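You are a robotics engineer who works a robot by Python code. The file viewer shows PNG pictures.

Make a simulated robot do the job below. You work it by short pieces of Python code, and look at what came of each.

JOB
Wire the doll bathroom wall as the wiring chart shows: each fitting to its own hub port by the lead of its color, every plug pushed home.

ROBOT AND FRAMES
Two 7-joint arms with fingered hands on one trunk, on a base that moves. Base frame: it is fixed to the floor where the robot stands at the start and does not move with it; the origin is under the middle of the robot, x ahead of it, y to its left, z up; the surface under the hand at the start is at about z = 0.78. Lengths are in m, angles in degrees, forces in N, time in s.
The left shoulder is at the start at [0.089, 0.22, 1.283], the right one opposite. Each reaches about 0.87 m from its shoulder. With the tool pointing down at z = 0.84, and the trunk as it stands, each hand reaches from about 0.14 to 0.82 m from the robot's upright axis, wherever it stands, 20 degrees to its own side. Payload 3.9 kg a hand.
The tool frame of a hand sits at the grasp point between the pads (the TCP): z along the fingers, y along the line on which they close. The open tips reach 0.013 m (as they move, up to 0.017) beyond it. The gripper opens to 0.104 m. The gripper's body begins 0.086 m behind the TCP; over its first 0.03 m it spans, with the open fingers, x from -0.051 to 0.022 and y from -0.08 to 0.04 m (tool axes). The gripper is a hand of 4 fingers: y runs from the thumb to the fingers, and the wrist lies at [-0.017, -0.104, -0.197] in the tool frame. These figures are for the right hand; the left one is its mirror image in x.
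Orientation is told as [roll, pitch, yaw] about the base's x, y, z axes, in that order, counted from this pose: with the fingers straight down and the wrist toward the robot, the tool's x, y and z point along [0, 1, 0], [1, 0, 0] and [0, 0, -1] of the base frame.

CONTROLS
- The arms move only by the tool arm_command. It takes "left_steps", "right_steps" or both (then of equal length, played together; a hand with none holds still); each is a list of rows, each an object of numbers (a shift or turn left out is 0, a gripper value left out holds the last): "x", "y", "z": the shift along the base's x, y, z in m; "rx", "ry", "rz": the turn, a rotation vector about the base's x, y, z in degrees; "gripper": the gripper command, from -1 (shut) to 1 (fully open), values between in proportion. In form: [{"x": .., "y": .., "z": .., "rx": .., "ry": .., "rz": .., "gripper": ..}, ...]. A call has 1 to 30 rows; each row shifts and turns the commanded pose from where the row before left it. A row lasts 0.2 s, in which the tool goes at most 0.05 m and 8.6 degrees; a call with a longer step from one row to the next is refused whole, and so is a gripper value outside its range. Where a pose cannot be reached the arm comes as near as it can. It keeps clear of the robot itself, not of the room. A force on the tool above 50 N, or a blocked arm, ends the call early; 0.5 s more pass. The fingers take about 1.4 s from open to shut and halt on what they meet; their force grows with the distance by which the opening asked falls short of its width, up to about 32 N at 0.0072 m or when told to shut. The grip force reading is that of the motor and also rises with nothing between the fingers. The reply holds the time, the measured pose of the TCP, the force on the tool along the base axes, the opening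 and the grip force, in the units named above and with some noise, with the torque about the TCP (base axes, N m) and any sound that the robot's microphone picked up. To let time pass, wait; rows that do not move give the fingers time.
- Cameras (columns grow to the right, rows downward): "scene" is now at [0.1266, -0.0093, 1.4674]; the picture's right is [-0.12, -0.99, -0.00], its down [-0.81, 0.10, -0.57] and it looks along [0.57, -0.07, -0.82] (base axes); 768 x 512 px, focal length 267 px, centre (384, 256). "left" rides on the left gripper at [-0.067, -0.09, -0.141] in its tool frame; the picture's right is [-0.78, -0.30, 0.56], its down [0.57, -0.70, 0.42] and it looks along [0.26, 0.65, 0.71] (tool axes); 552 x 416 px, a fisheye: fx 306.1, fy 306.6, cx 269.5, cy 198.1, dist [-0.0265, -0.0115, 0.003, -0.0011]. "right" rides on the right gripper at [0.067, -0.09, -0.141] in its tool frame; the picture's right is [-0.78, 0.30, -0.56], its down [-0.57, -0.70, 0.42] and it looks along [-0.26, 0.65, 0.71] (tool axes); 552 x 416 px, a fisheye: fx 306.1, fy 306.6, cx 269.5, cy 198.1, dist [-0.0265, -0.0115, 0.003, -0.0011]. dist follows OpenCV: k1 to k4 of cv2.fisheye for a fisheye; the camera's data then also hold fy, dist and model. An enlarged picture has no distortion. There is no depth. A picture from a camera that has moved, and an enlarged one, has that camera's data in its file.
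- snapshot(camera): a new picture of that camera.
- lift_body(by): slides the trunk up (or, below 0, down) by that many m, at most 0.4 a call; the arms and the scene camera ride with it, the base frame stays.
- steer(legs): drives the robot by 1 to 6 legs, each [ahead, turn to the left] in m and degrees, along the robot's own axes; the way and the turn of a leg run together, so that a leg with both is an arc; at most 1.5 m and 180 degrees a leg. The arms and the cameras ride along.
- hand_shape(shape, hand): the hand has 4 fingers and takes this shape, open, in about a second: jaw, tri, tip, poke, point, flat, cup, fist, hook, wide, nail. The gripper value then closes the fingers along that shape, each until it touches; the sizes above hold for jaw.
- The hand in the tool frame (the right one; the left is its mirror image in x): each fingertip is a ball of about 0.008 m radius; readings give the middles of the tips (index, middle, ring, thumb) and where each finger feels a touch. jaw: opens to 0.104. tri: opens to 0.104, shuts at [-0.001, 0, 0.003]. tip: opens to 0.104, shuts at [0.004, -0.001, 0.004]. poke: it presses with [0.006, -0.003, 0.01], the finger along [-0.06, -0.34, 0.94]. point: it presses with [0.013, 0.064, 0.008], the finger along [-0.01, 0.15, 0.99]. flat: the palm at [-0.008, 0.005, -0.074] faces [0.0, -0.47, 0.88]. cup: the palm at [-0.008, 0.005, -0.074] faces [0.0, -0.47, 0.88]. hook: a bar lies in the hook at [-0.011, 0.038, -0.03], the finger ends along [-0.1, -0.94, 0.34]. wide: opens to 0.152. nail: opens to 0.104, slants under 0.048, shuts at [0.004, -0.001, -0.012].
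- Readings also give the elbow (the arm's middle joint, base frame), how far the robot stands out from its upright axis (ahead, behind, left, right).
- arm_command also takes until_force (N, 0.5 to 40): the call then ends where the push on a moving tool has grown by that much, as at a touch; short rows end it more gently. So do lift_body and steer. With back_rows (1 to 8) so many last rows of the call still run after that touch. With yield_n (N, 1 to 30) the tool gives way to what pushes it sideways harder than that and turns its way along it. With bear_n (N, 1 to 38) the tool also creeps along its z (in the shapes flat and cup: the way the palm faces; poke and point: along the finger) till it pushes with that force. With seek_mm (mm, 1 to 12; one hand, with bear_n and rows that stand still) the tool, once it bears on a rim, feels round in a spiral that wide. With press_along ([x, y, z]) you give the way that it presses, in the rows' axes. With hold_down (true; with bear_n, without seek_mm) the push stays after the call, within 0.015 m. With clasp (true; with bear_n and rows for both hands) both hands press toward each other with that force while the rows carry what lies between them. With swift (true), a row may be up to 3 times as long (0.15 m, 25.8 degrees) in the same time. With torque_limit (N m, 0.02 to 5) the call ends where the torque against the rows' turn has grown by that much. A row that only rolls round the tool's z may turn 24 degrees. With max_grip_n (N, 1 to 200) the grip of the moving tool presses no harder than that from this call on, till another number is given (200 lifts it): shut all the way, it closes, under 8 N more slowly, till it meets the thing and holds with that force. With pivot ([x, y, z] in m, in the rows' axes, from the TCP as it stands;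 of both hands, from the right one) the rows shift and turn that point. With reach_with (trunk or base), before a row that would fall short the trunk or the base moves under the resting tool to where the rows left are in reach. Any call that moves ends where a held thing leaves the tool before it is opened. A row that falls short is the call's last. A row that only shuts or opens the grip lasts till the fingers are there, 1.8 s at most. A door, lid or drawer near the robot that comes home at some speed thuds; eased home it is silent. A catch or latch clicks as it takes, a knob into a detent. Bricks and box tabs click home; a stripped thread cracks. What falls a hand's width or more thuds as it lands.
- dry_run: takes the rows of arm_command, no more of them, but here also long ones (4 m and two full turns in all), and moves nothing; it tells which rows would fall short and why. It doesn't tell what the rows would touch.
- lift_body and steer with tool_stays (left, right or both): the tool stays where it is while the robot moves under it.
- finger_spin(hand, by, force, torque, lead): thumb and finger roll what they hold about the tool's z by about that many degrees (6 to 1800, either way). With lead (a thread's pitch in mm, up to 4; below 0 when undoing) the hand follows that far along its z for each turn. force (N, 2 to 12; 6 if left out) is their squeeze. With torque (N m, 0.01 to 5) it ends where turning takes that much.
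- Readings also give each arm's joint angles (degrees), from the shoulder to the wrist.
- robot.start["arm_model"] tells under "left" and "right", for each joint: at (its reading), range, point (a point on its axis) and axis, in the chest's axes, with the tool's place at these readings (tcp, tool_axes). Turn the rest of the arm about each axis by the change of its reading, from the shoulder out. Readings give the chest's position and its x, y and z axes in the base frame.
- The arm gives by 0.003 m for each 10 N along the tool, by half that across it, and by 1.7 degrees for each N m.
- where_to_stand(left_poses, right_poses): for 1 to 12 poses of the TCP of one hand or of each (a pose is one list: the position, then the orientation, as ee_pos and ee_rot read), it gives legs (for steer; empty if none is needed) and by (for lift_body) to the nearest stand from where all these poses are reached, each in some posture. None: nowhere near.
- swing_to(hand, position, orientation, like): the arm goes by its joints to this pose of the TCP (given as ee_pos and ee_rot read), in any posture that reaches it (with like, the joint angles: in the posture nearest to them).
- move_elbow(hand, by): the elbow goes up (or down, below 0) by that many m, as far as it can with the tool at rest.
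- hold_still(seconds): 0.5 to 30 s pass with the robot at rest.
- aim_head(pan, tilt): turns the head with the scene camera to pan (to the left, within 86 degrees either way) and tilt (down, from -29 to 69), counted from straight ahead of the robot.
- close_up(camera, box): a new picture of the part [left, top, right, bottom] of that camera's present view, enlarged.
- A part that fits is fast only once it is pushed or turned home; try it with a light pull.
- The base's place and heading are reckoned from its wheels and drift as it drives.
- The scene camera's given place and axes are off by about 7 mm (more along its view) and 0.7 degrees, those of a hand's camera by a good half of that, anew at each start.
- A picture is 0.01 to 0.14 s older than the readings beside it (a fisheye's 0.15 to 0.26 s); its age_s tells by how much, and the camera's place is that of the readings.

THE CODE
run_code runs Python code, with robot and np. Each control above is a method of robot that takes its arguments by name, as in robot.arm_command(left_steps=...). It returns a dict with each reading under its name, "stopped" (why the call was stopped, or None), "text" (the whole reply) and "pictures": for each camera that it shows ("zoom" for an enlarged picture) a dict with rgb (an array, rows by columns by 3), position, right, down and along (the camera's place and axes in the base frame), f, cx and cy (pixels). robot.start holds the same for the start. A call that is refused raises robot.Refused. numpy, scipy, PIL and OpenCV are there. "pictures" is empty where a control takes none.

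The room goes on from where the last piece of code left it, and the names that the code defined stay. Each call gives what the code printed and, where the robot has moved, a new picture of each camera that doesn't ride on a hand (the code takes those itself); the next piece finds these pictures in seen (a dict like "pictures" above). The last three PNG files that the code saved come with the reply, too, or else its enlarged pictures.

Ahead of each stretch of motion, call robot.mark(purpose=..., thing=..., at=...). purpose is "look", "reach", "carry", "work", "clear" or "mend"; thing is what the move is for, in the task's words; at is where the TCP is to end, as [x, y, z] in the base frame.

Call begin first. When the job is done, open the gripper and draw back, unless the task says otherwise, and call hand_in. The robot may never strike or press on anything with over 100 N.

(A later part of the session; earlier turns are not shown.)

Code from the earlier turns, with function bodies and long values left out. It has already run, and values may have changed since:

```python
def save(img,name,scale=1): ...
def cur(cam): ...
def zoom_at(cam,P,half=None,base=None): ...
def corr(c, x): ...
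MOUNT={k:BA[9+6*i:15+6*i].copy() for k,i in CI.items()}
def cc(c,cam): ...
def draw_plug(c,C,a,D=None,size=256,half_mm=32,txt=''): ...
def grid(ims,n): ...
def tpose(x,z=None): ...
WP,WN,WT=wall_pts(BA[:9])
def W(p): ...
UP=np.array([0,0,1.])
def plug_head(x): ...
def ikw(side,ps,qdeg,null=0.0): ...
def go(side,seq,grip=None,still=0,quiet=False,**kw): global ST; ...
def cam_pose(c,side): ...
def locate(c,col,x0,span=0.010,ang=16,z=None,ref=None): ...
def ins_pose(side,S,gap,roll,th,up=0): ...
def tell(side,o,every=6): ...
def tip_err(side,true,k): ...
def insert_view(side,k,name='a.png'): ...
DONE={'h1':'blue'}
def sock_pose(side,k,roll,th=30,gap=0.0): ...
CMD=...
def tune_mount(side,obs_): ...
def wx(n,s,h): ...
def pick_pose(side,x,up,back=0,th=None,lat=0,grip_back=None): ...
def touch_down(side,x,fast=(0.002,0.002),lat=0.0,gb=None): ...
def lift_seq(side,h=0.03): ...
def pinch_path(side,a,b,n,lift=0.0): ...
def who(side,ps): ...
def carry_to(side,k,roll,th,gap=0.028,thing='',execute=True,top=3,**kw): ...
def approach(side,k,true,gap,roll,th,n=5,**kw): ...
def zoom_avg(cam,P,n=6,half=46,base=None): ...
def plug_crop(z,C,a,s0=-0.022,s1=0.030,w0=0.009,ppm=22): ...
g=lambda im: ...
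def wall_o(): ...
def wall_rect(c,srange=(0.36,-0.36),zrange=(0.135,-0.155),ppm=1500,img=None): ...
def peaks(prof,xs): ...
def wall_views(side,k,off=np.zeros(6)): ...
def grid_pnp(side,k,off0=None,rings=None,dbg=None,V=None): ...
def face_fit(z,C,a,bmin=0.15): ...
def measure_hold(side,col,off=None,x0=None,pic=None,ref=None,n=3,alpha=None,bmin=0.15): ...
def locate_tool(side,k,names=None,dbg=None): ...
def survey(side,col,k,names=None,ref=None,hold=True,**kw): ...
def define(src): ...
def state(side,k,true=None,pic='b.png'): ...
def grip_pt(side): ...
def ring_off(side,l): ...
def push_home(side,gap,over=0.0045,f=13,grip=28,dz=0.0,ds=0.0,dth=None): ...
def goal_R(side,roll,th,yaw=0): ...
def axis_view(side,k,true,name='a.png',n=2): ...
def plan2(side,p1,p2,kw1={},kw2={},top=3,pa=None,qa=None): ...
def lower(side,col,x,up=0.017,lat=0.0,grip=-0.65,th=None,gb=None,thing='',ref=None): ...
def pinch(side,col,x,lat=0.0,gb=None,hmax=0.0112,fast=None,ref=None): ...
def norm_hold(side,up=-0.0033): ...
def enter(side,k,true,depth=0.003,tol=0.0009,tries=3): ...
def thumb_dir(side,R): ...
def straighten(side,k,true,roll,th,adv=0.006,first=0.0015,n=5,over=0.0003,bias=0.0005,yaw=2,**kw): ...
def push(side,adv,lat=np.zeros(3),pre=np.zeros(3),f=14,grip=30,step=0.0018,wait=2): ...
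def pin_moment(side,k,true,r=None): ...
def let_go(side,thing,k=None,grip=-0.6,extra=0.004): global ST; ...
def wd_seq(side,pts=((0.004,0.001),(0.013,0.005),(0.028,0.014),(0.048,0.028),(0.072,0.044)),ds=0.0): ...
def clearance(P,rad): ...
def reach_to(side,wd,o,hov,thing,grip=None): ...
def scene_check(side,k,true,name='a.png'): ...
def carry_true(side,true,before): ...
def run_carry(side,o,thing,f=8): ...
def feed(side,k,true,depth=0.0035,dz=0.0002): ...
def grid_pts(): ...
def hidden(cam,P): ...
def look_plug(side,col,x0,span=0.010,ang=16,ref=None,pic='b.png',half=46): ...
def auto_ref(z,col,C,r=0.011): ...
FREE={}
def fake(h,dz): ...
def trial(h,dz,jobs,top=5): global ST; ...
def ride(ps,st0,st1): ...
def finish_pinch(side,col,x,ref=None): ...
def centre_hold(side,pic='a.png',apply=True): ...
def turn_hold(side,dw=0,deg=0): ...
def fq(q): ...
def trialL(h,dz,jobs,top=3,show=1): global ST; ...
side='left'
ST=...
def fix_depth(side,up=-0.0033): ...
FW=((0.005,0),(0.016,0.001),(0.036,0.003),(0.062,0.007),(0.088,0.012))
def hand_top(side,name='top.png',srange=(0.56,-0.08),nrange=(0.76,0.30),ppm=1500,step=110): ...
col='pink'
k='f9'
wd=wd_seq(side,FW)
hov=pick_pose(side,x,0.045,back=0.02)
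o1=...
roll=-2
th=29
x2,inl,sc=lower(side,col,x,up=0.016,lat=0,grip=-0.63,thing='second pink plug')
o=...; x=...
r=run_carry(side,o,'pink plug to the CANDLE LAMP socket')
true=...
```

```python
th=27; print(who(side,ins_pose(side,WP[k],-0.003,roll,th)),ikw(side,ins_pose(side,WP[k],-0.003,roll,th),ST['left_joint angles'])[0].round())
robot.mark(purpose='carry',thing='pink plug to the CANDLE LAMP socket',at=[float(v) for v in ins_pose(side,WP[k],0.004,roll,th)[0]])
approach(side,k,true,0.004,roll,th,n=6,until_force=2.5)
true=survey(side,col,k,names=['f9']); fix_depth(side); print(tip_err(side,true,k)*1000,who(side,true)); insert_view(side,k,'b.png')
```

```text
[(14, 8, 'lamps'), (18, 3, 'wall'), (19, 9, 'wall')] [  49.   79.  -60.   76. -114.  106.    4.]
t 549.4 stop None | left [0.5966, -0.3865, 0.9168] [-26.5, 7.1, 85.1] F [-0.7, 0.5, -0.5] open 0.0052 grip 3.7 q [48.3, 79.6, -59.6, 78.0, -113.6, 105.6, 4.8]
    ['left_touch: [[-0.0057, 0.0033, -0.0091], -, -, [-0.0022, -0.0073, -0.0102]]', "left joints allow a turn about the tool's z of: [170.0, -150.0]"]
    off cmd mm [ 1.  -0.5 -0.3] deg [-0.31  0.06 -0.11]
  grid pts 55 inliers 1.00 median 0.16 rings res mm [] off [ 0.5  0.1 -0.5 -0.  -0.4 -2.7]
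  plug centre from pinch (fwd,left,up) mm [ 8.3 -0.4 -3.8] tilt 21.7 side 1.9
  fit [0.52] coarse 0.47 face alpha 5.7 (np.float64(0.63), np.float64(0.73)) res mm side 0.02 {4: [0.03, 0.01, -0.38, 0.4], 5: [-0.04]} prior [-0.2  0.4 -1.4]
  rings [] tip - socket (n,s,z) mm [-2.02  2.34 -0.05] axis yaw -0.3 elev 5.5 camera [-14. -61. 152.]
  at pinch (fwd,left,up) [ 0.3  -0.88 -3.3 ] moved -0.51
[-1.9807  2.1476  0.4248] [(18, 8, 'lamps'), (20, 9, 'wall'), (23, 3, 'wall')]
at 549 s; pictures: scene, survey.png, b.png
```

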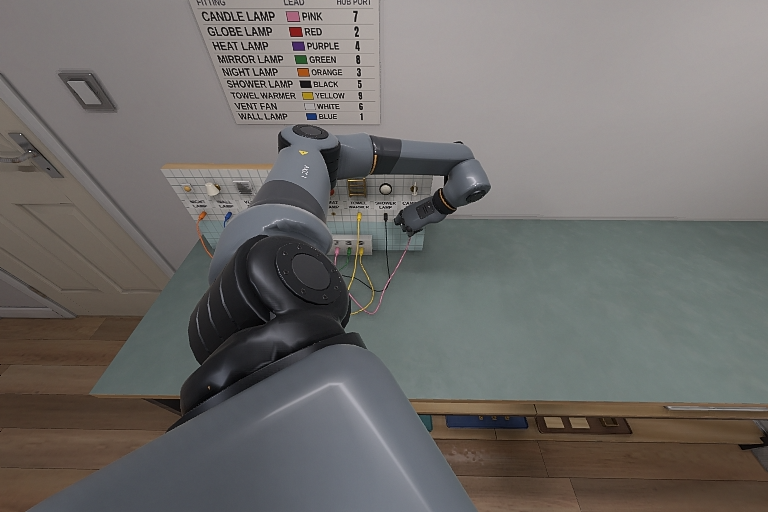

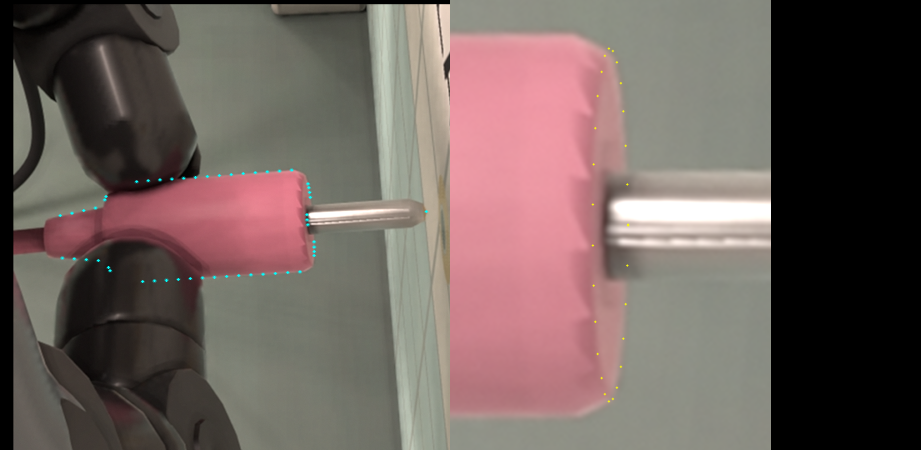

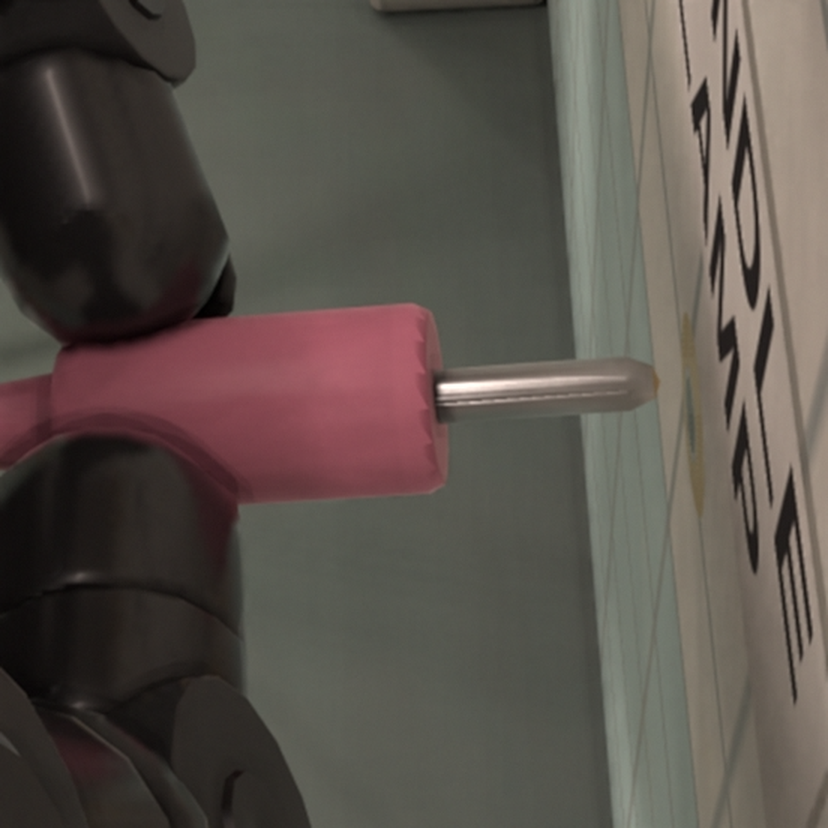

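```python
robot.mark(purpose='work',thing='pink plug into the CANDLE LAMP socket',at=[float(v) for v in ins_pose(side,WP[k],-0.014,roll,th+5)[0]])
e=tip_err(side,true,k); p0,R_0=CMD[side]; lat=-WT*e[1]+UP*(0.0002-e[2])
go(side,[(p0+lat*0.6,R_0),(p0+lat+WN*0.0002,R_0)],still=1,until_force=2.2)
true=survey(side,col,k,names=['f9'],hold=False); insert_view(side,k,'b.png')
```

```text
t 550.3 stop None | left [0.5956, -0.3893, 0.9175] [-26.5, 7.1, 85.1] F [-0.1, 0.7, -0.5] open 0.0052 grip 3.9 q [48.5, 79.2, -59.6, 77.7, -113.7, 105.8, 4.9]
    ['left_touch: [[-0.0051, 0.0032, -0.009], -, -, [-0.0021, -0.0072, -0.0089]]', "left joints allow a turn about the tool's z of: [170.0, -150.0]"]
    off cmd mm [ 0.7 -1.2  0.6] deg [-0.31  0.06 -0.11]
  grid pts 63 inliers 1.00 median 0.19 rings res mm [] off [-0.2  1.   0.7 -0.1 -1.3 -3.2]
  rings [] tip - socket (n,s,z) mm [-2.61 -0.3   0.08] axis yaw -0.3 elev 5.5 camera [-15. -64. 152.]
at 550 s; pictures: scene, b.png
```

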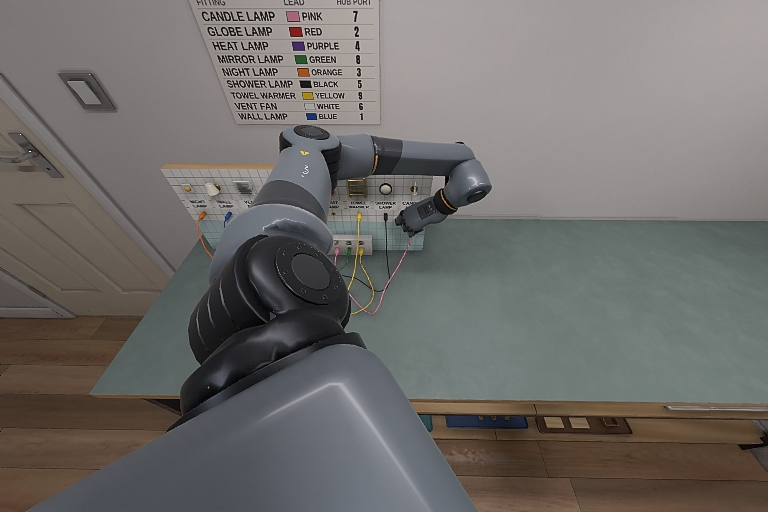

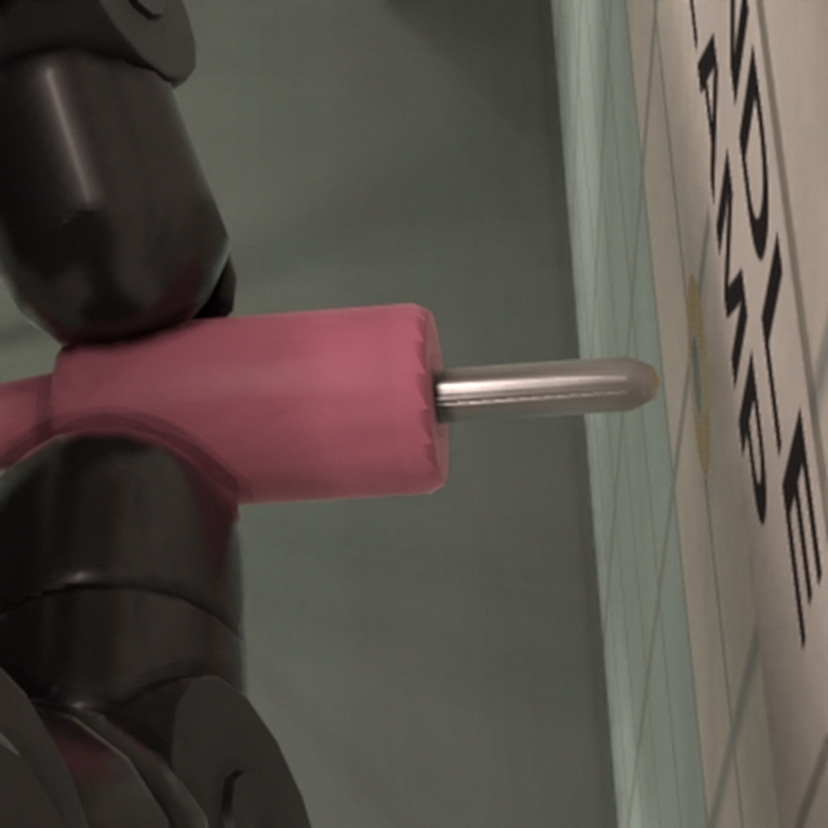

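```python
e=tip_err(side,true,k); p0,R_0=CMD[side]; lat=WT*0.0002+UP*0.0002; tot=0.003-e[0]
go(side,[(p0+lat+WN*tot*i/4,R_0) for i in(1,2,3,4)],still=1,until_force=2.2)
true=state(side,k,pic=None); axis_view(side,k,true)
```

```text
t 552.0 stop stopped in row 5 (left hand): the force on the tool changed by as much as was asked; the commanded pose now lies on the row's line, as far along as the tool got | left [0.6002, -0.3909, 0.9183] [-26.6, 7.2, 85.2] F [-0.6, 0.1, 0.0] open 0.0052 grip 4.7 q [48.9, 78.8, -59.7, 76.3, -114.1, 105.6, 3.9]
    ['left_touch: [[-0.0046, 0.0035, -0.0089], -, -, [-0.0023, -0.0069, -0.01]]', "left joints allow a turn about the tool's z of: [170.0, -140.0]", "stopped in row 5 (left hand): the force on the tool changed by as much as was asked; the commanded pose now lies on the row's line, as far along as the tool got"]
    off cmd mm [0. 0. 0.] deg [0. 0. 0.]
  grid pts 32 inliers 0.69 median 0.43 rings res mm [] off [  0.3  -0.6  -4.1   1.5  -8.8 -16. ]
  free-hold tip [ 2.76 -1.9   3.86] grip point [-31.26  -2.28   0.54] F(n,s,z) [-0.6 -0.2  0. ] [(16, 8, 'lamps'), (18, 3, 'wall'), (23, 4, 'wall')]
  index, thumb [array([-31.4,   9.5,   3.9]), array([-31.4, -14. ,   3.1])]
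at 552 s; pictures: scene, a.png
```

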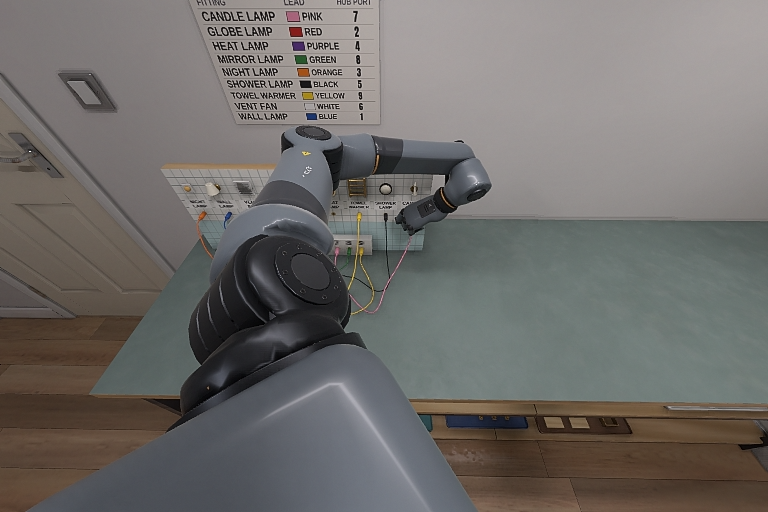

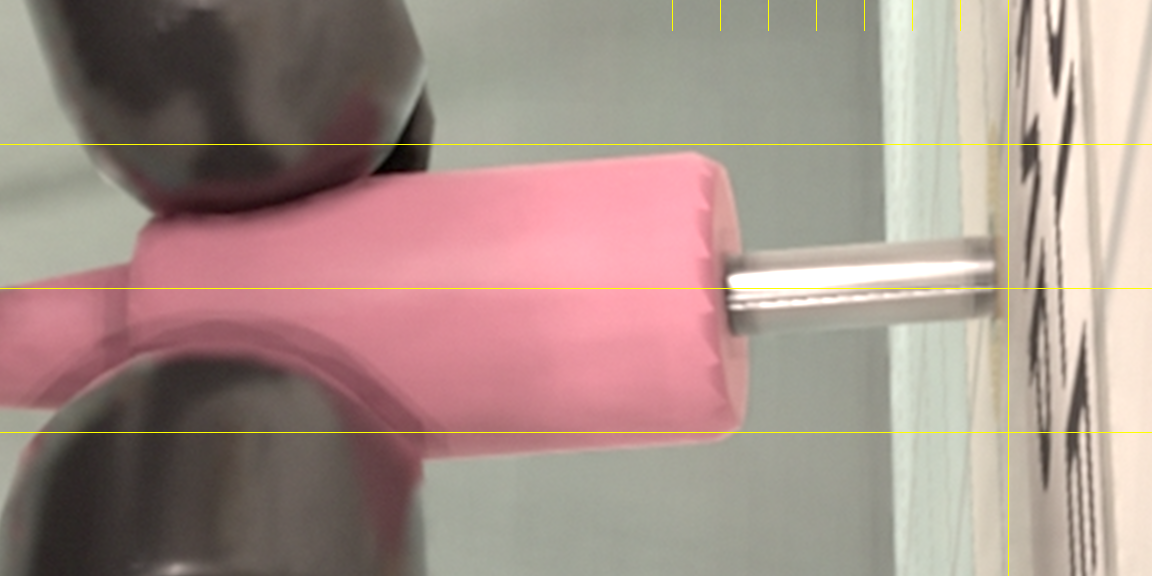

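```python
def true_off(side,off):
    b=cur(side); c0=cc(b,side); c1=corr(b,MOUNT[side]+np.array(off)*1e-3); p,R=cam_pose(b,side)
    D=np.stack([c1[n] for n in('right','down','along')],1)@np.stack([c0[n] for n in('right','down','along')],1).T
    return (c1['position']+D@(p-c0['position']),D@R)
true=true_off(side,[0,0.6,0.2,0,-1,-3]); state(side,k,true,pic=None); axis_view(side,k,true,'b.png')
g_=W(true[0]+true[1]@grip_pt(side))-W(WP[k])
if -0.0045<g_[2]<-0.0018:
    straighten(side,k,true,roll,th+6,adv=0.003,first=0.0003,n=5,over=0.0001,bias=0.0003,yaw=1,until_force=6.5)
    true=state(side,k,pic=None); axis_view(side,k,true); pin_moment(side,k,true)
```

```text
free-hold tip [ 2.81 -1.25 -0.57] grip point [-31.22  -1.13  -3.87] F(n,s,z) [-0.6 -0.2  0. ] [(15, 8, 'lamps'), (19, 3, 'wall'), (20, 9, 'wall')]
  index, thumb [array([-31.2,  10.6,  -0.5]), array([-31.5, -12.8,  -1.2])]
t 553.5 stop None | left [0.6031, -0.3915, 0.9206] [-31.9, 8.8, 85.1] F [-2.4, 0.2, -1.0] open 0.005 grip 7.6 q [48.8, 79.3, -60.2, 79.2, -117.2, 105.1, 9.1]
    ['left_touch: [[-0.0043, 0.0034, -0.0078], -, -, [-0.0027, -0.0085, -0.0064]]', "left joints allow a turn about the tool's z of: [100.0, -140.0]"]
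    off cmd mm [-1.1  0.3 -1.8] deg [ 0.43  0.11 -0.16]
  grid pts 77 inliers 1.00 median 0.18 rings res mm [] off [ 1.3  0.4 -1.4 -0.1 -2.9 -0.5]
  free-hold tip [ 4.76 -0.    7.25] grip point [-28.81  -0.23   0.75] F(n,s,z) [-2.3 -0.8 -1. ] [(17, 3, 'wall'), (19, 8, 'lamps'), (25, 4, 'wall')]
  index, thumb [array([-29.2,  11.5,   4.1]), array([-30.1, -10.9,   2.9])]
  F [-2.3 -0.8 -1. ] moment on pin (n,s,z) [-0.007  0.013 -0.013] -> shift ds 0.5 dz 0.4 mm
at 554 s; pictures: scene, b.png, a.png
```

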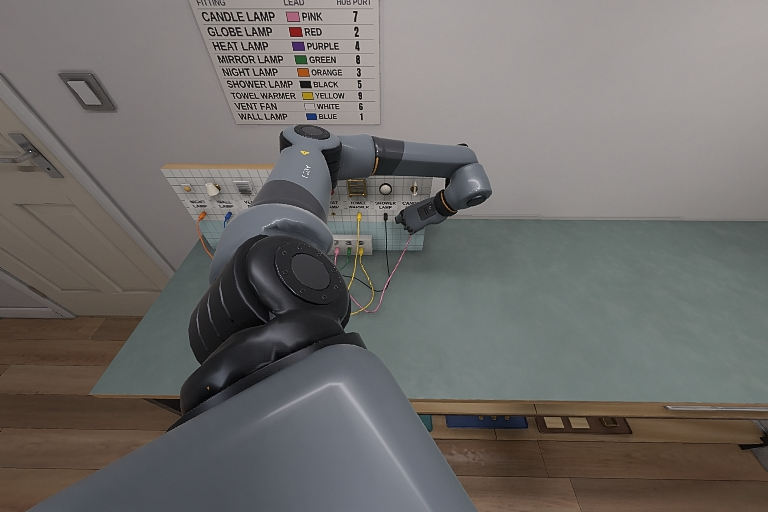

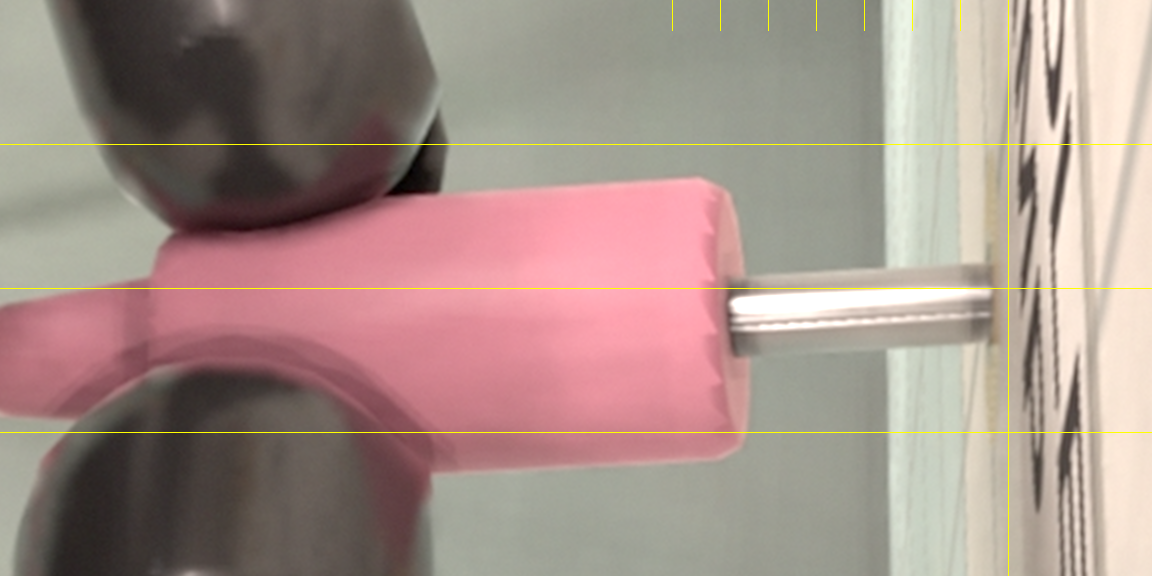

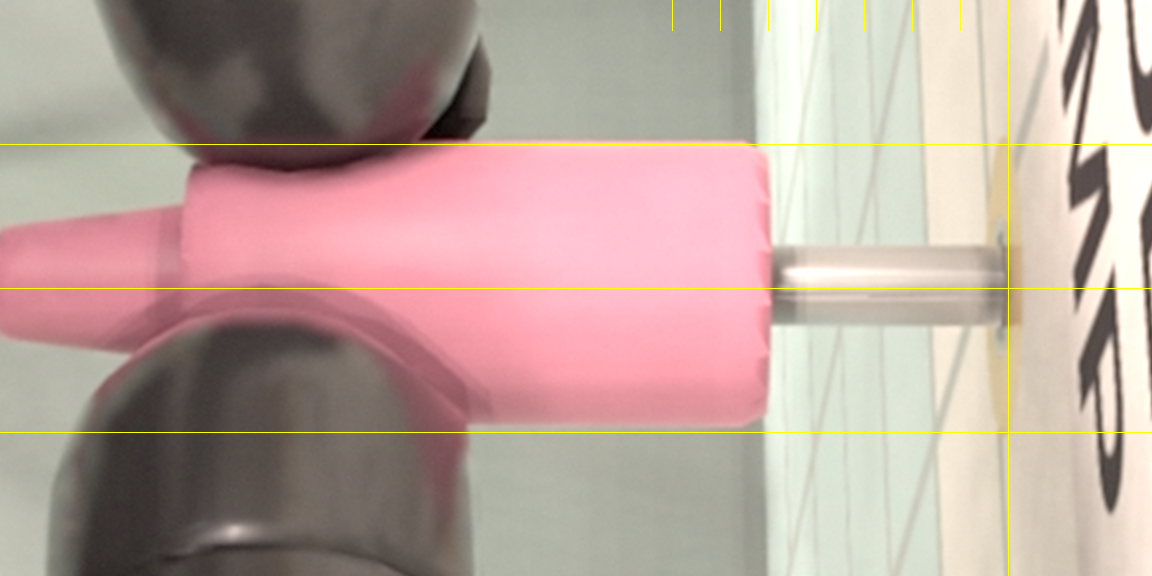

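```python
td=thumb_dir(side,true[1])
r=push(side,0.0095,lat=td*0.0021,pre=td*0.0005-UP*0.0002,grip=21,f=11)
true=state(side,k,pic=None); axis_view(side,k,true); pin_moment(side,k,true)
```

```text
t 555.5 stop None | left [0.6094, -0.396, 0.9221] [-31.9, 8.8, 85.1] F [-7.4, 4.7, -2.2] open 0.0034 grip 20.8 q [49.5, 78.5, -60.3, 76.9, -117.7, 104.9, 7.6]
    ['left_touch: [[-0.0052, 0.0039, -0.0077], -, -, [-0.0013, -0.0061, -0.007]]', "left joints allow a turn about the tool's z of: [110.0, -140.0]"]
    off cmd mm [-2.4  2.  -0. ] deg [ 0.43  0.11 -0.16]
  torque [-0.05, -0.02, 0.0]
  grid pts 51 inliers 0.96 median 0.15 rings res mm [] off [ 0.3  0.2  0.9  1.6  0.2 -2.5]
  free-hold tip [11.08 -1.34  7.02] grip point [-22.48  -1.59   0.52] F(n,s,z) [-8.7  1.3 -2.2] [(11, 3, 'wall'), (14, 8, 'lamps'), (18, 4, 'wall')]
  index, thumb [array([-22.9,  10.2,   3.9]), array([-25. , -11.5,   1.7])]
  F [-8.7  1.3 -2.2] moment on pin (n,s,z) [-0.025 -0.009 -0.033] -> shift ds 1.3 dz -0.3 mm
at 556 s; pictures: scene, a.png
```

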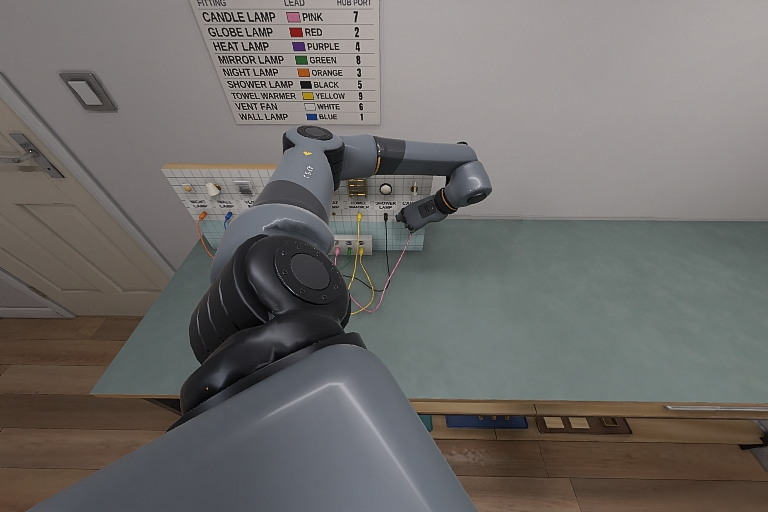

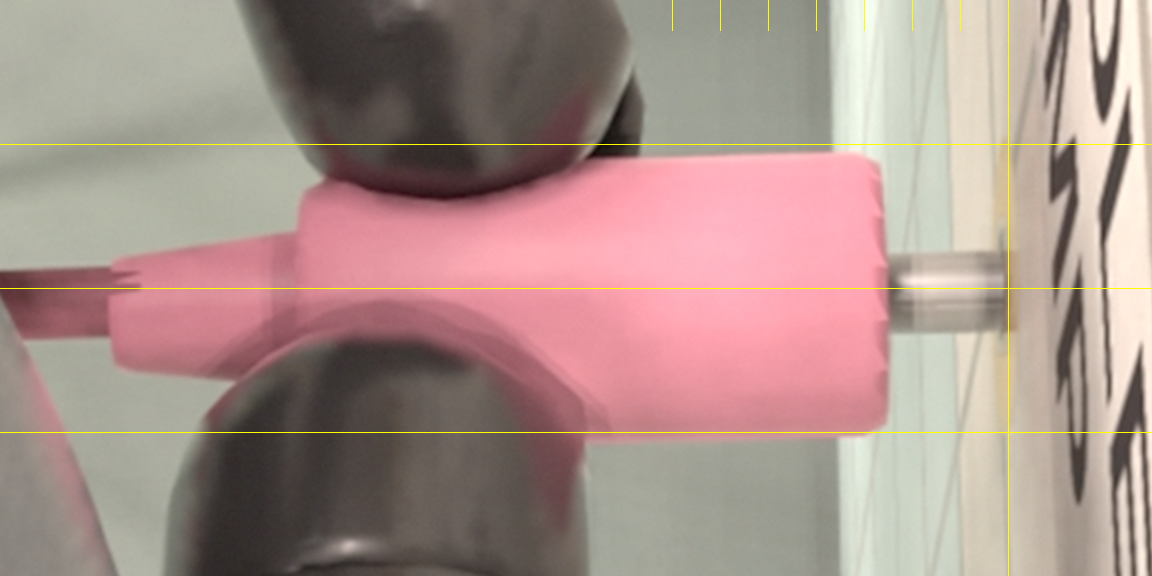

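```python
r=push(side,0.0088,lat=td*0.0005,pre=-td*0.0006-UP*0.0004,grip=21,f=10,wait=0)
insert_view(side,k,'b.png')
```

```text
t 556.9 stop None | left [0.6148, -0.3995, 0.9223] [-31.9, 8.7, 85.1] F [-12.8, 7.9, -1.1] open 0.0036 grip 20.8 q [49.8, 77.8, -60.5, 75.1, -118.2, 104.5, 6.4]
    ['left_touch: [[-0.0057, 0.0042, -0.0075], -, -, [-0.0006, -0.0057, -0.008]]', "left joints allow a turn about the tool's z of: [110.0, -140.0]", 'heard: snap']
    off cmd mm [-5.1  1.9  0.6] deg [ 0.53  0.1  -0.16]
  torque [-0.04, -0.04, 0.02]
at 557 s; pictures: scene, b.png
```

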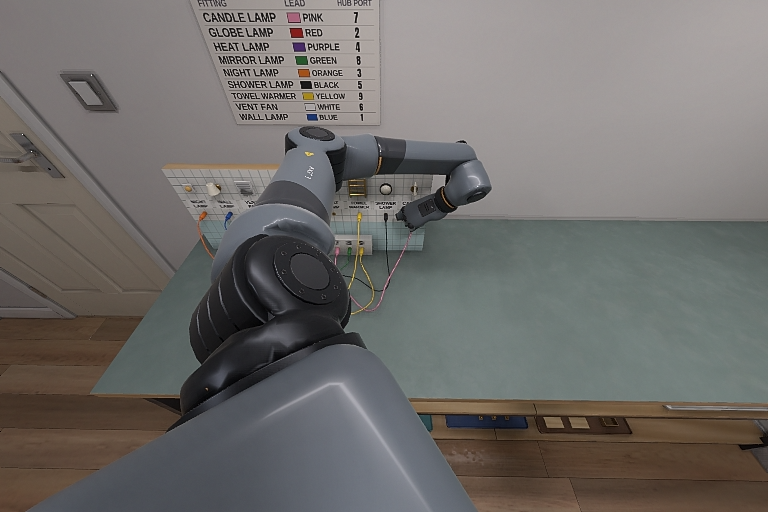

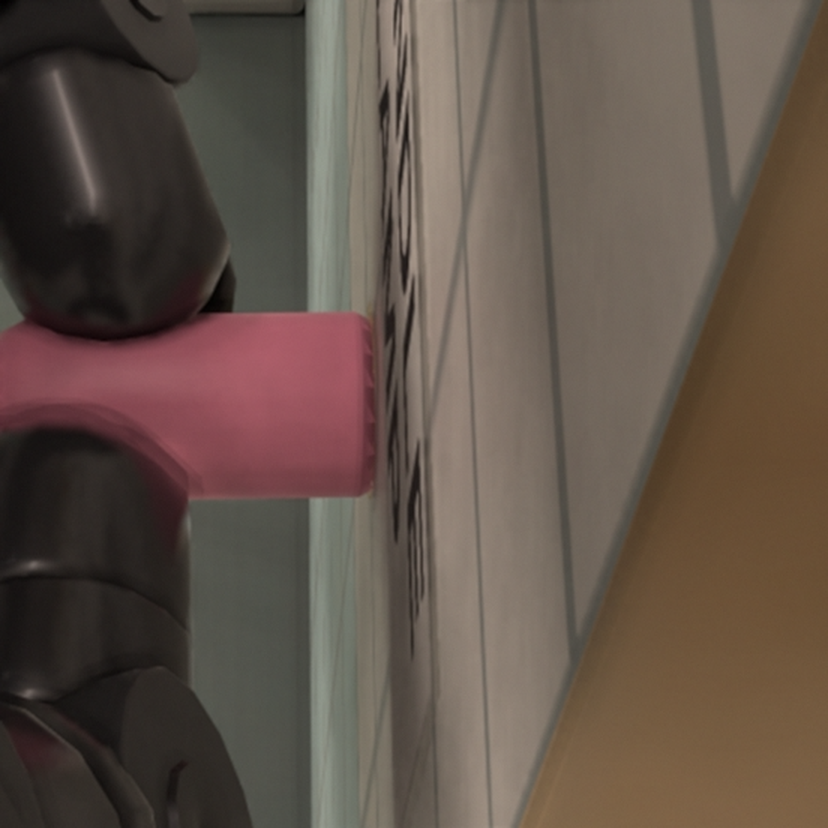

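```python
DONE['f9']='pink'; let_go(side,'pink plug in the CANDLE LAMP socket')
hand_top(side); ims=[]; b=cc(cur(side),side)
for nm,c_,x0 in(('g2','green',wx(0.402,0.183,178)),('purple','purple',wx(0.408,0.30,-176))):
    z=cc(zoom_at(side,tpose(x0)[0],half=46,base=b),side); x_,inl,sc=locate(z,c_,x0,0.012,16); FREE[nm]=(c_,*W(tpose(x_)[0])[:2],plug_head(x_)); print(FREE[nm],inl,sc); ims.append(draw_plug(z,*tpose(x_),size=400))
save(grid(ims,2),'a.png')
for k_ in('f5','f6'):
    for r_ in(0,6,12): print(k_,r_,[ (t_,who(side,sock_pose(side,k_,r_,t_))[:2]) for t_ in(28,32,36)])
```

```text
t 559.0 stop None | left [0.611, -0.3964, 0.9185] [-31.8, 8.9, 85.2] F [0.4, -0.4, 0.7] open 0.0213 grip 0.0 q [49.4, 78.4, -60.4, 76.7, -117.9, 104.5, 7.5]
    ["left joints allow a turn about the tool's z of: [110.0, -140.0]"]
('green', np.float64(0.40394671294639367), np.float64(0.17998407851830855), np.float64(173.91796983784224)) 0.96 0.51
('purple', np.float64(0.4098808583952751), np.float64(0.30219923337428056), np.float64(-174.91768792276622)) 1.0 0.53
f5 0 [(28, [(3, 3, 'wall'), (8, 4, 'wall')]), (32, [(4, 3, 'wall'), (11, 4, 'wall')]), (36, [(4, 3, 'wall'), (14, 4, 'wall')])]
f5 6 [(28, [(3, 3, 'wall'), (8, 4, 'wall')]), (32, [(4, 3, 'wall'), (11, 4, 'lamps')]), (36, [(4, 3, 'wall'), (13, 4, 'lamps')])]
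f5 12 [(28, [(3, 3, 'wall'), (6, 4, 'lamps')]), (32, [(4, 3, 'wall'), (8, 4, 'lamps')]), (36, [(4, 3, 'wall'), (11, 4, 'lamps')])]
f6 0 [(28, [(3, 3, 'wall'), (8, 4, 'lamps')]), (32, [(4, 3, 'wall'), (10, 4, 'lamps')]), (36, [(4, 3, 'wall'), (12, 4, 'lamps')])]
f6 6 [(28, [(3, 3, 'wall'), (5, 8, 'lamps')]), (32, [(4, 3, 'wall'), (10, 4, 'lamps')]), (36, [(4, 3, 'wall'), (11, 4, 'lamps')])]
f6 12 [(28, [(2, 8, 'lamps'), (3, 3, 'wall')]), (32, [(4, 3, 'wall'), (7, 8, 'lamps')]), (36, [(4, 3, 'wall'), (12, 8, 'lamps')])]
at 559 s; pictures: scene, b.png, top.png, a.png
```

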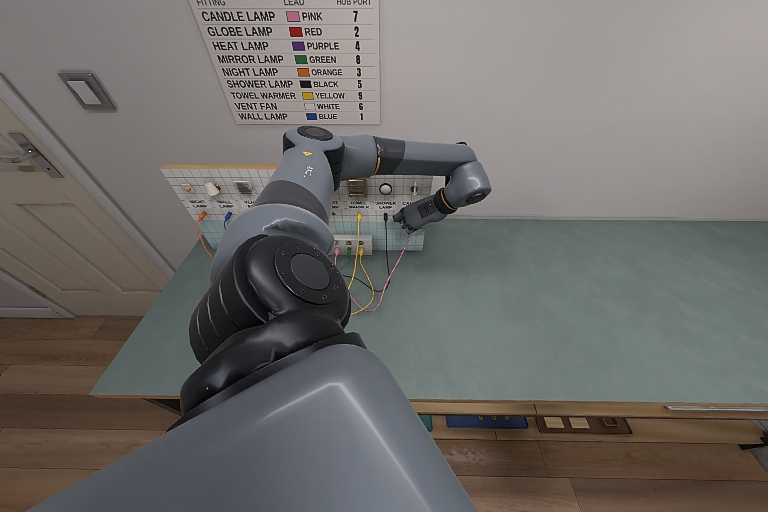

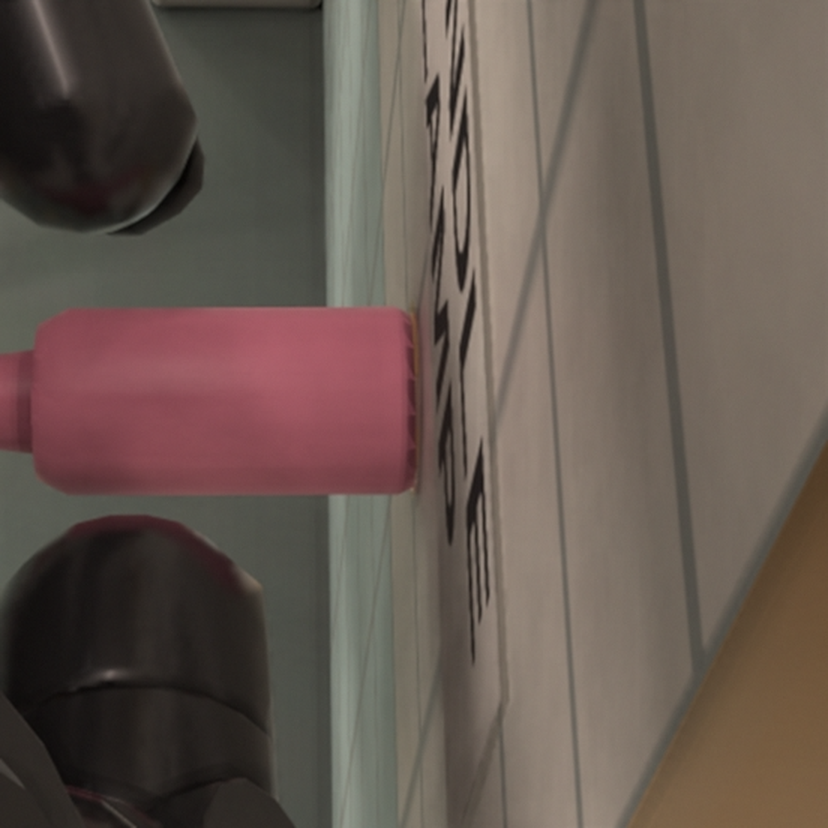

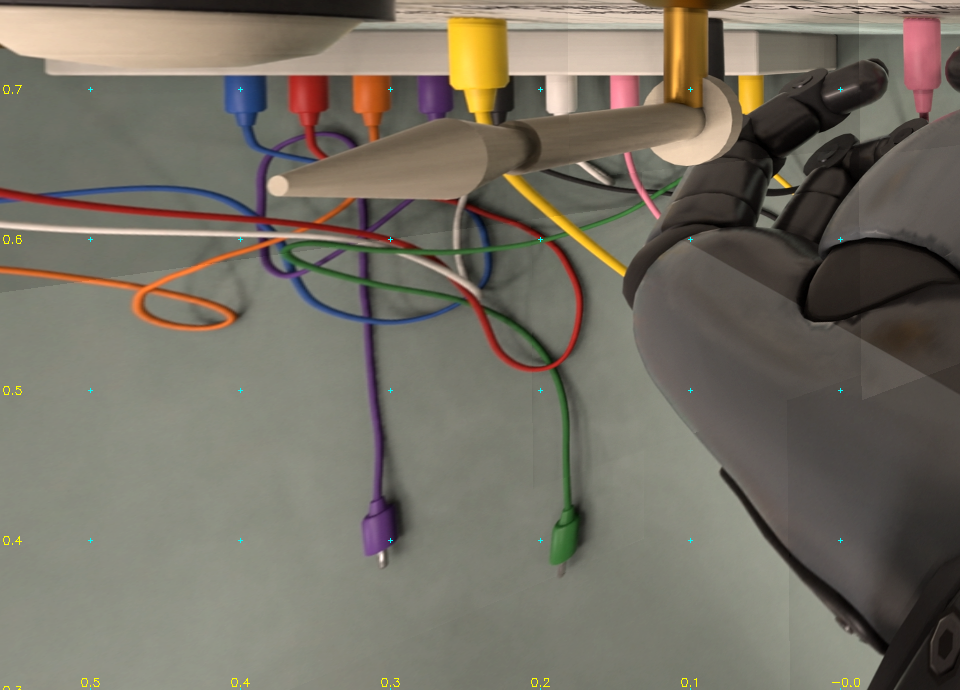

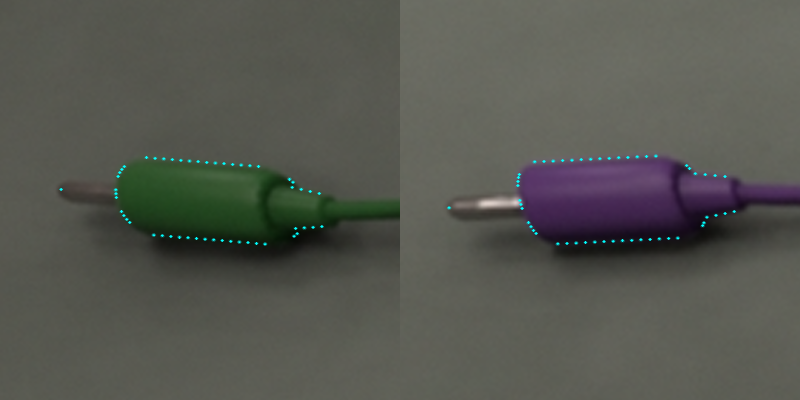

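```python
col='green';k='f5';roll=0;th=27.5
_,n,s,hh=FREE['g2']; x=wx(n,s,hh)
wd=wd_seq(side,FW)
hov=pick_pose(side,x,0.045,back=0.02)
o1,o2=plan2(side,hov,sock_pose(side,k,roll,th,0.045),kw1=dict(zmin=0.91,nmax=0.58),kw2=dict(zmin=0.89,nmax=0.58),pa=wd[-1],top=4)
tell(side,o1); tell(side,o2)
print(o1['simerr'])
r=robot.snapshot(camera='scene')
from PIL import Image
Image.fromarray(r['pictures']['scene']['rgb']).resize((1536,1024)).save('a.png')
```

```text
reach ('cost 2.3 mg 5 rows 27 simerr 0.000', [16, 121, -118, 118, 37, 44, 35], [14, 121, -116, 118, 37, 44, 34], 0.034) 
     then ('cost 1.8 mg 18 rows 26 simerr 0.000', [11, 128, -66, 103, -90, 58, -3], [11, 128, -66, 103, -90, 58, -3], 0.028)
cost 2.33 margin 5 {'wall': 0.066, 'lamps': 0.053, 'hub': 0.148, 'room': 0.244, 'table': 0.034, 'plugs': 0.065}
     [ 0.629 -0.117  0.947] head -1 elev 8 [  47   83  -59   96 -112  110   22]
     [ 0.598 -0.075  0.932] head 12 elev 0 [ 39  91 -56  99 -97 102  29]
     [ 0.57  -0.036  0.928] head 27 elev -6 [ 32 100 -56 101 -83  94  35]
     [ 0.545 -0.003  0.929] head 43 elev -10 [ 27 107 -58 103 -68  87  40]
     [0.522 0.024 0.933] head 61 elev -12 [ 23 115 -63 104 -54  81  44]
     [0.502 0.047 0.937] head 79 elev -13 [ 20 121 -69 106 -40  76  46]
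     [0.486 0.068 0.938] head 99 elev -12 [ 18 126 -78 108 -26  71  46]
     [0.475 0.089 0.933] head 118 elev -10 [ 17 129 -88 110 -12  66  45]
     [0.465 0.114 0.916] head 138 elev -7 [ 16 130 -99 113   3  61  43]
     [0.452 0.143 0.879] head 157 elev -4 [  16  128 -109  116   19   54   40]
     [0.431 0.177 0.825] head 174 elev 0 [  16  121 -118  118   37   44   35]
cost 1.77 margin 18 {'wall': 0.033, 'lamps': 0.028, 'hub': 0.086, 'room': 0.204, 'table': 0.034, 'plugs': 0.045}
     [0.431 0.177 0.825] head 174 elev 0 [  14  121 -116  118   37   44   34]
     [0.447 0.175 0.869] head 158 elev -4 [  13  127 -111  114   22   53   35]
     [0.458 0.175 0.897] head 141 elev -6 [  12  129 -105  110    8   60   35]
     [0.467 0.176 0.906] head 123 elev -8 [ 12 129 -98 107  -6  64  33]
     [0.477 0.179 0.907] head 106 elev -9 [ 11 128 -92 105 -19  66  31]
     [0.491 0.182 0.905] head 88 elev -10 [ 12 128 -86 105 -31  67  27]
     [0.511 0.186 0.903] head 70 elev -9 [ 12 127 -81 105 -44  67  23]
     [0.537 0.189 0.903] head 53 elev -8 [ 12 127 -76 105 -56  66  18]
     [0.571 0.191 0.906] head 35 elev -5 [ 12 127 -73 106 -67  64  12]
     [0.617 0.191 0.916] head 18 elev -2 [ 12 128 -69 105 -79  62   5]
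     [0.674 0.187 0.934] head 0 elev 2 [ 11 128 -66 103 -90  58  -3]
5.427778828688456e-16
at 559 s; pictures: a.png
```

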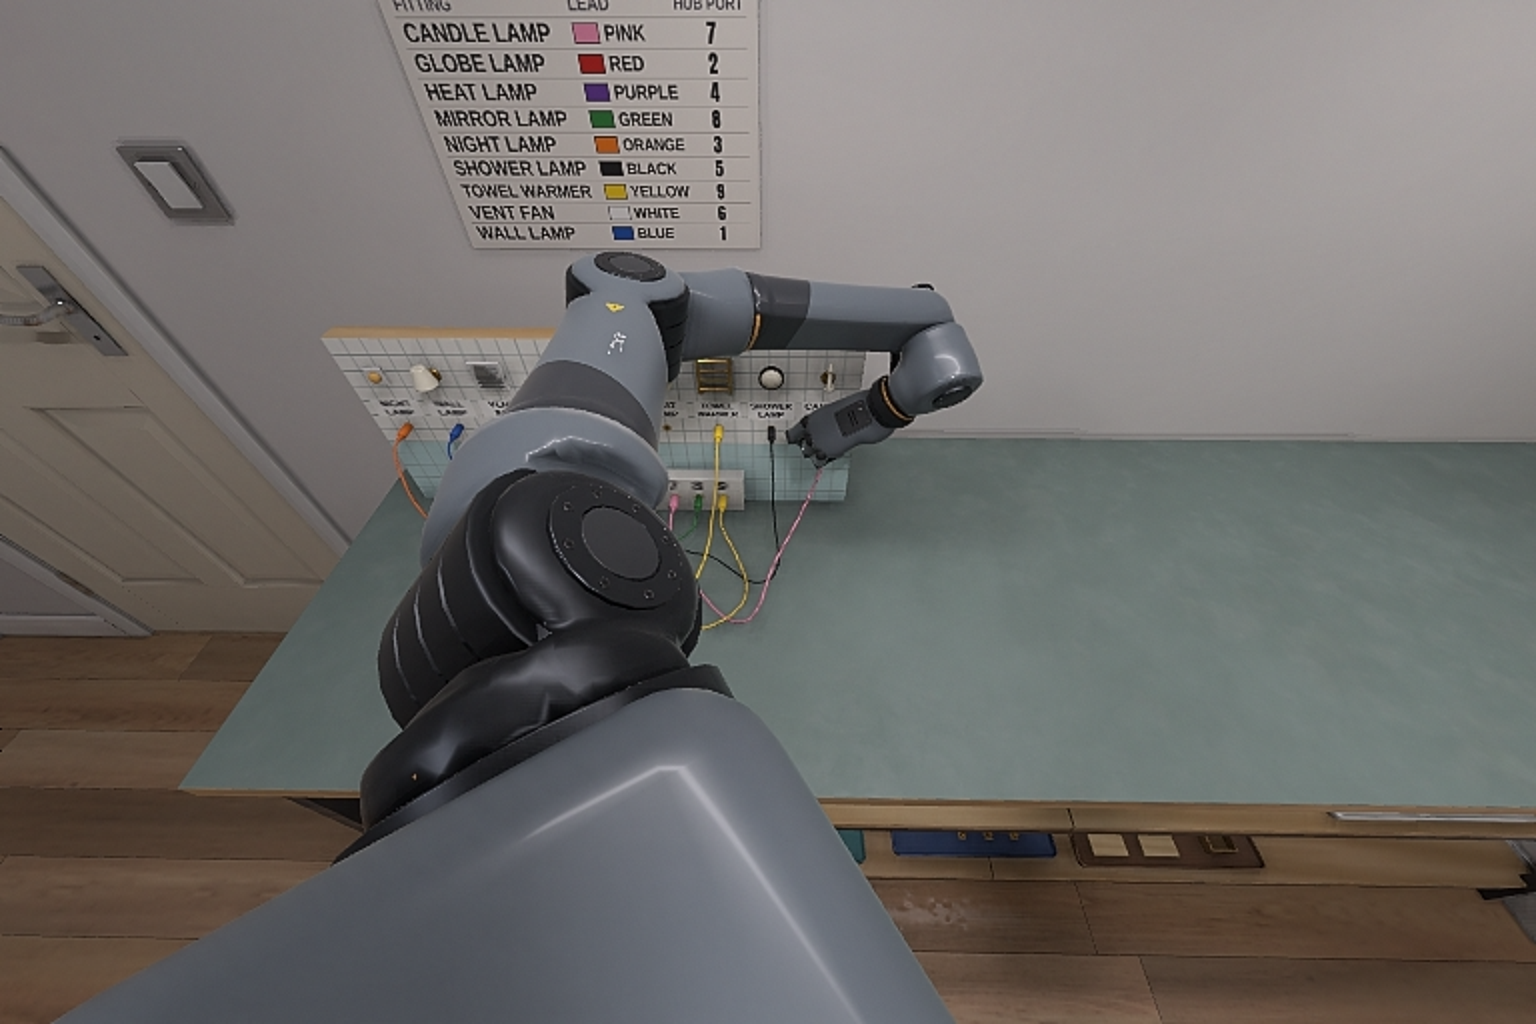

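```python
thing='green lead, free plug'
r=reach_to(side,wd,o1,hov,thing)
x,_,_=look_plug(side,col,x)
Image.fromarray(cur(side)['rgb']).resize((1104,832)).save('a.png')
```

```text
every row is in reach
t 566.4 stop None | left [0.4646, -0.0126, 0.8104] [-23.5, 7.8, -98.4] F [0.2, 0.5, 0.1] open 0.0213 grip 0.0 q [11.8, 120.9, -113.7, 118.2, 38.7, 43.7, 33.0]
    ["left joints allow a turn about the tool's z of: [360.0, -30.0]"]
    off cmd mm [-0.4 -1.1 -1.3] deg [-0.45 -0.17 -0.15]
plug [0.4411 0.0002] n,s [0.4035 0.178 ] head 173.8 inl 0.98 sc 0.63 | pinch rel (fwd,left,up) mm [-26.7   0.   43.8]
at 566 s; pictures: scene, b.png, a.png
```

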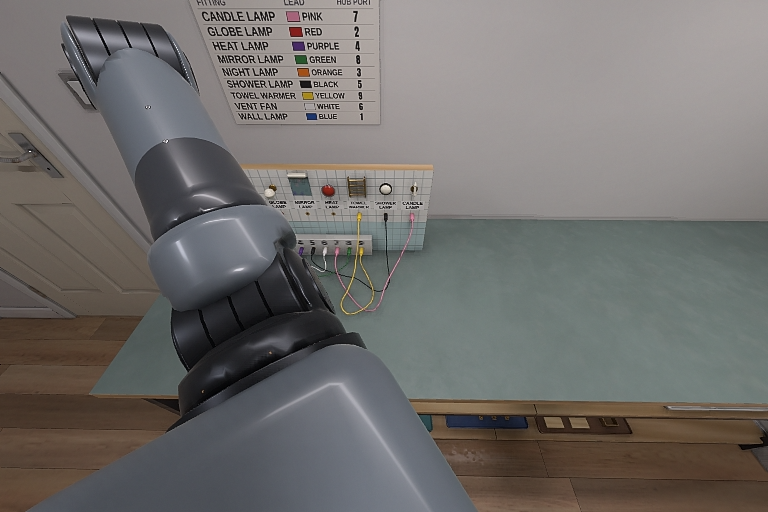

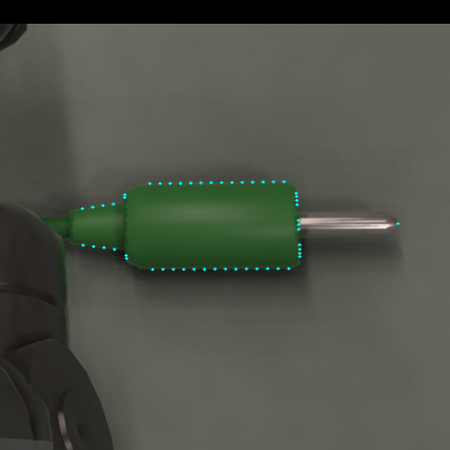

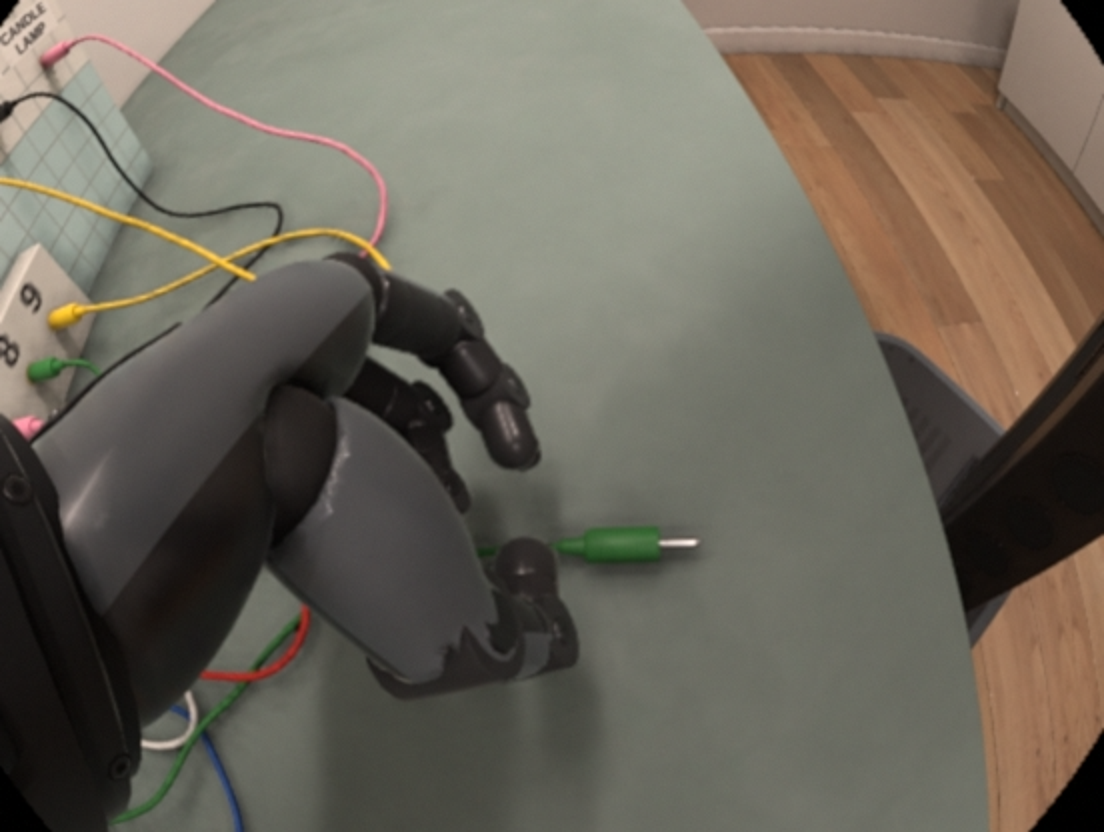

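```python
x2,inl,sc=lower(side,col,x,up=0.016,lat=0,grip=-0.63,thing=thing)
Image.fromarray(cur(side)['rgb']).resize((1104,832)).save('a.png')
```

```text
t 567.8 stop None | left [0.4479, -0.0021, 0.7813] [-23.8, 8.4, -98.4] F [-0.6, 0.5, 0.6] open 0.0191 grip 0.1 q [11.8, 115.7, -115.5, 117.7, 44.3, 41.7, 26.7]
    ["left joints allow a turn about the tool's z of: [360.0, -30.0]"]
    off cmd mm [-0.4 -0.3 -2.5] deg [-0.23 -0.14 -0.13]
plug [ 0.4421 -0.0004] n,s [0.4047 0.1779] head 173.8 inl 0.92 sc 0.64 | pinch rel (fwd,left,up) mm [-6.2 -1.4 16.1]
at 568 s; pictures: scene, b.png, a.png
```

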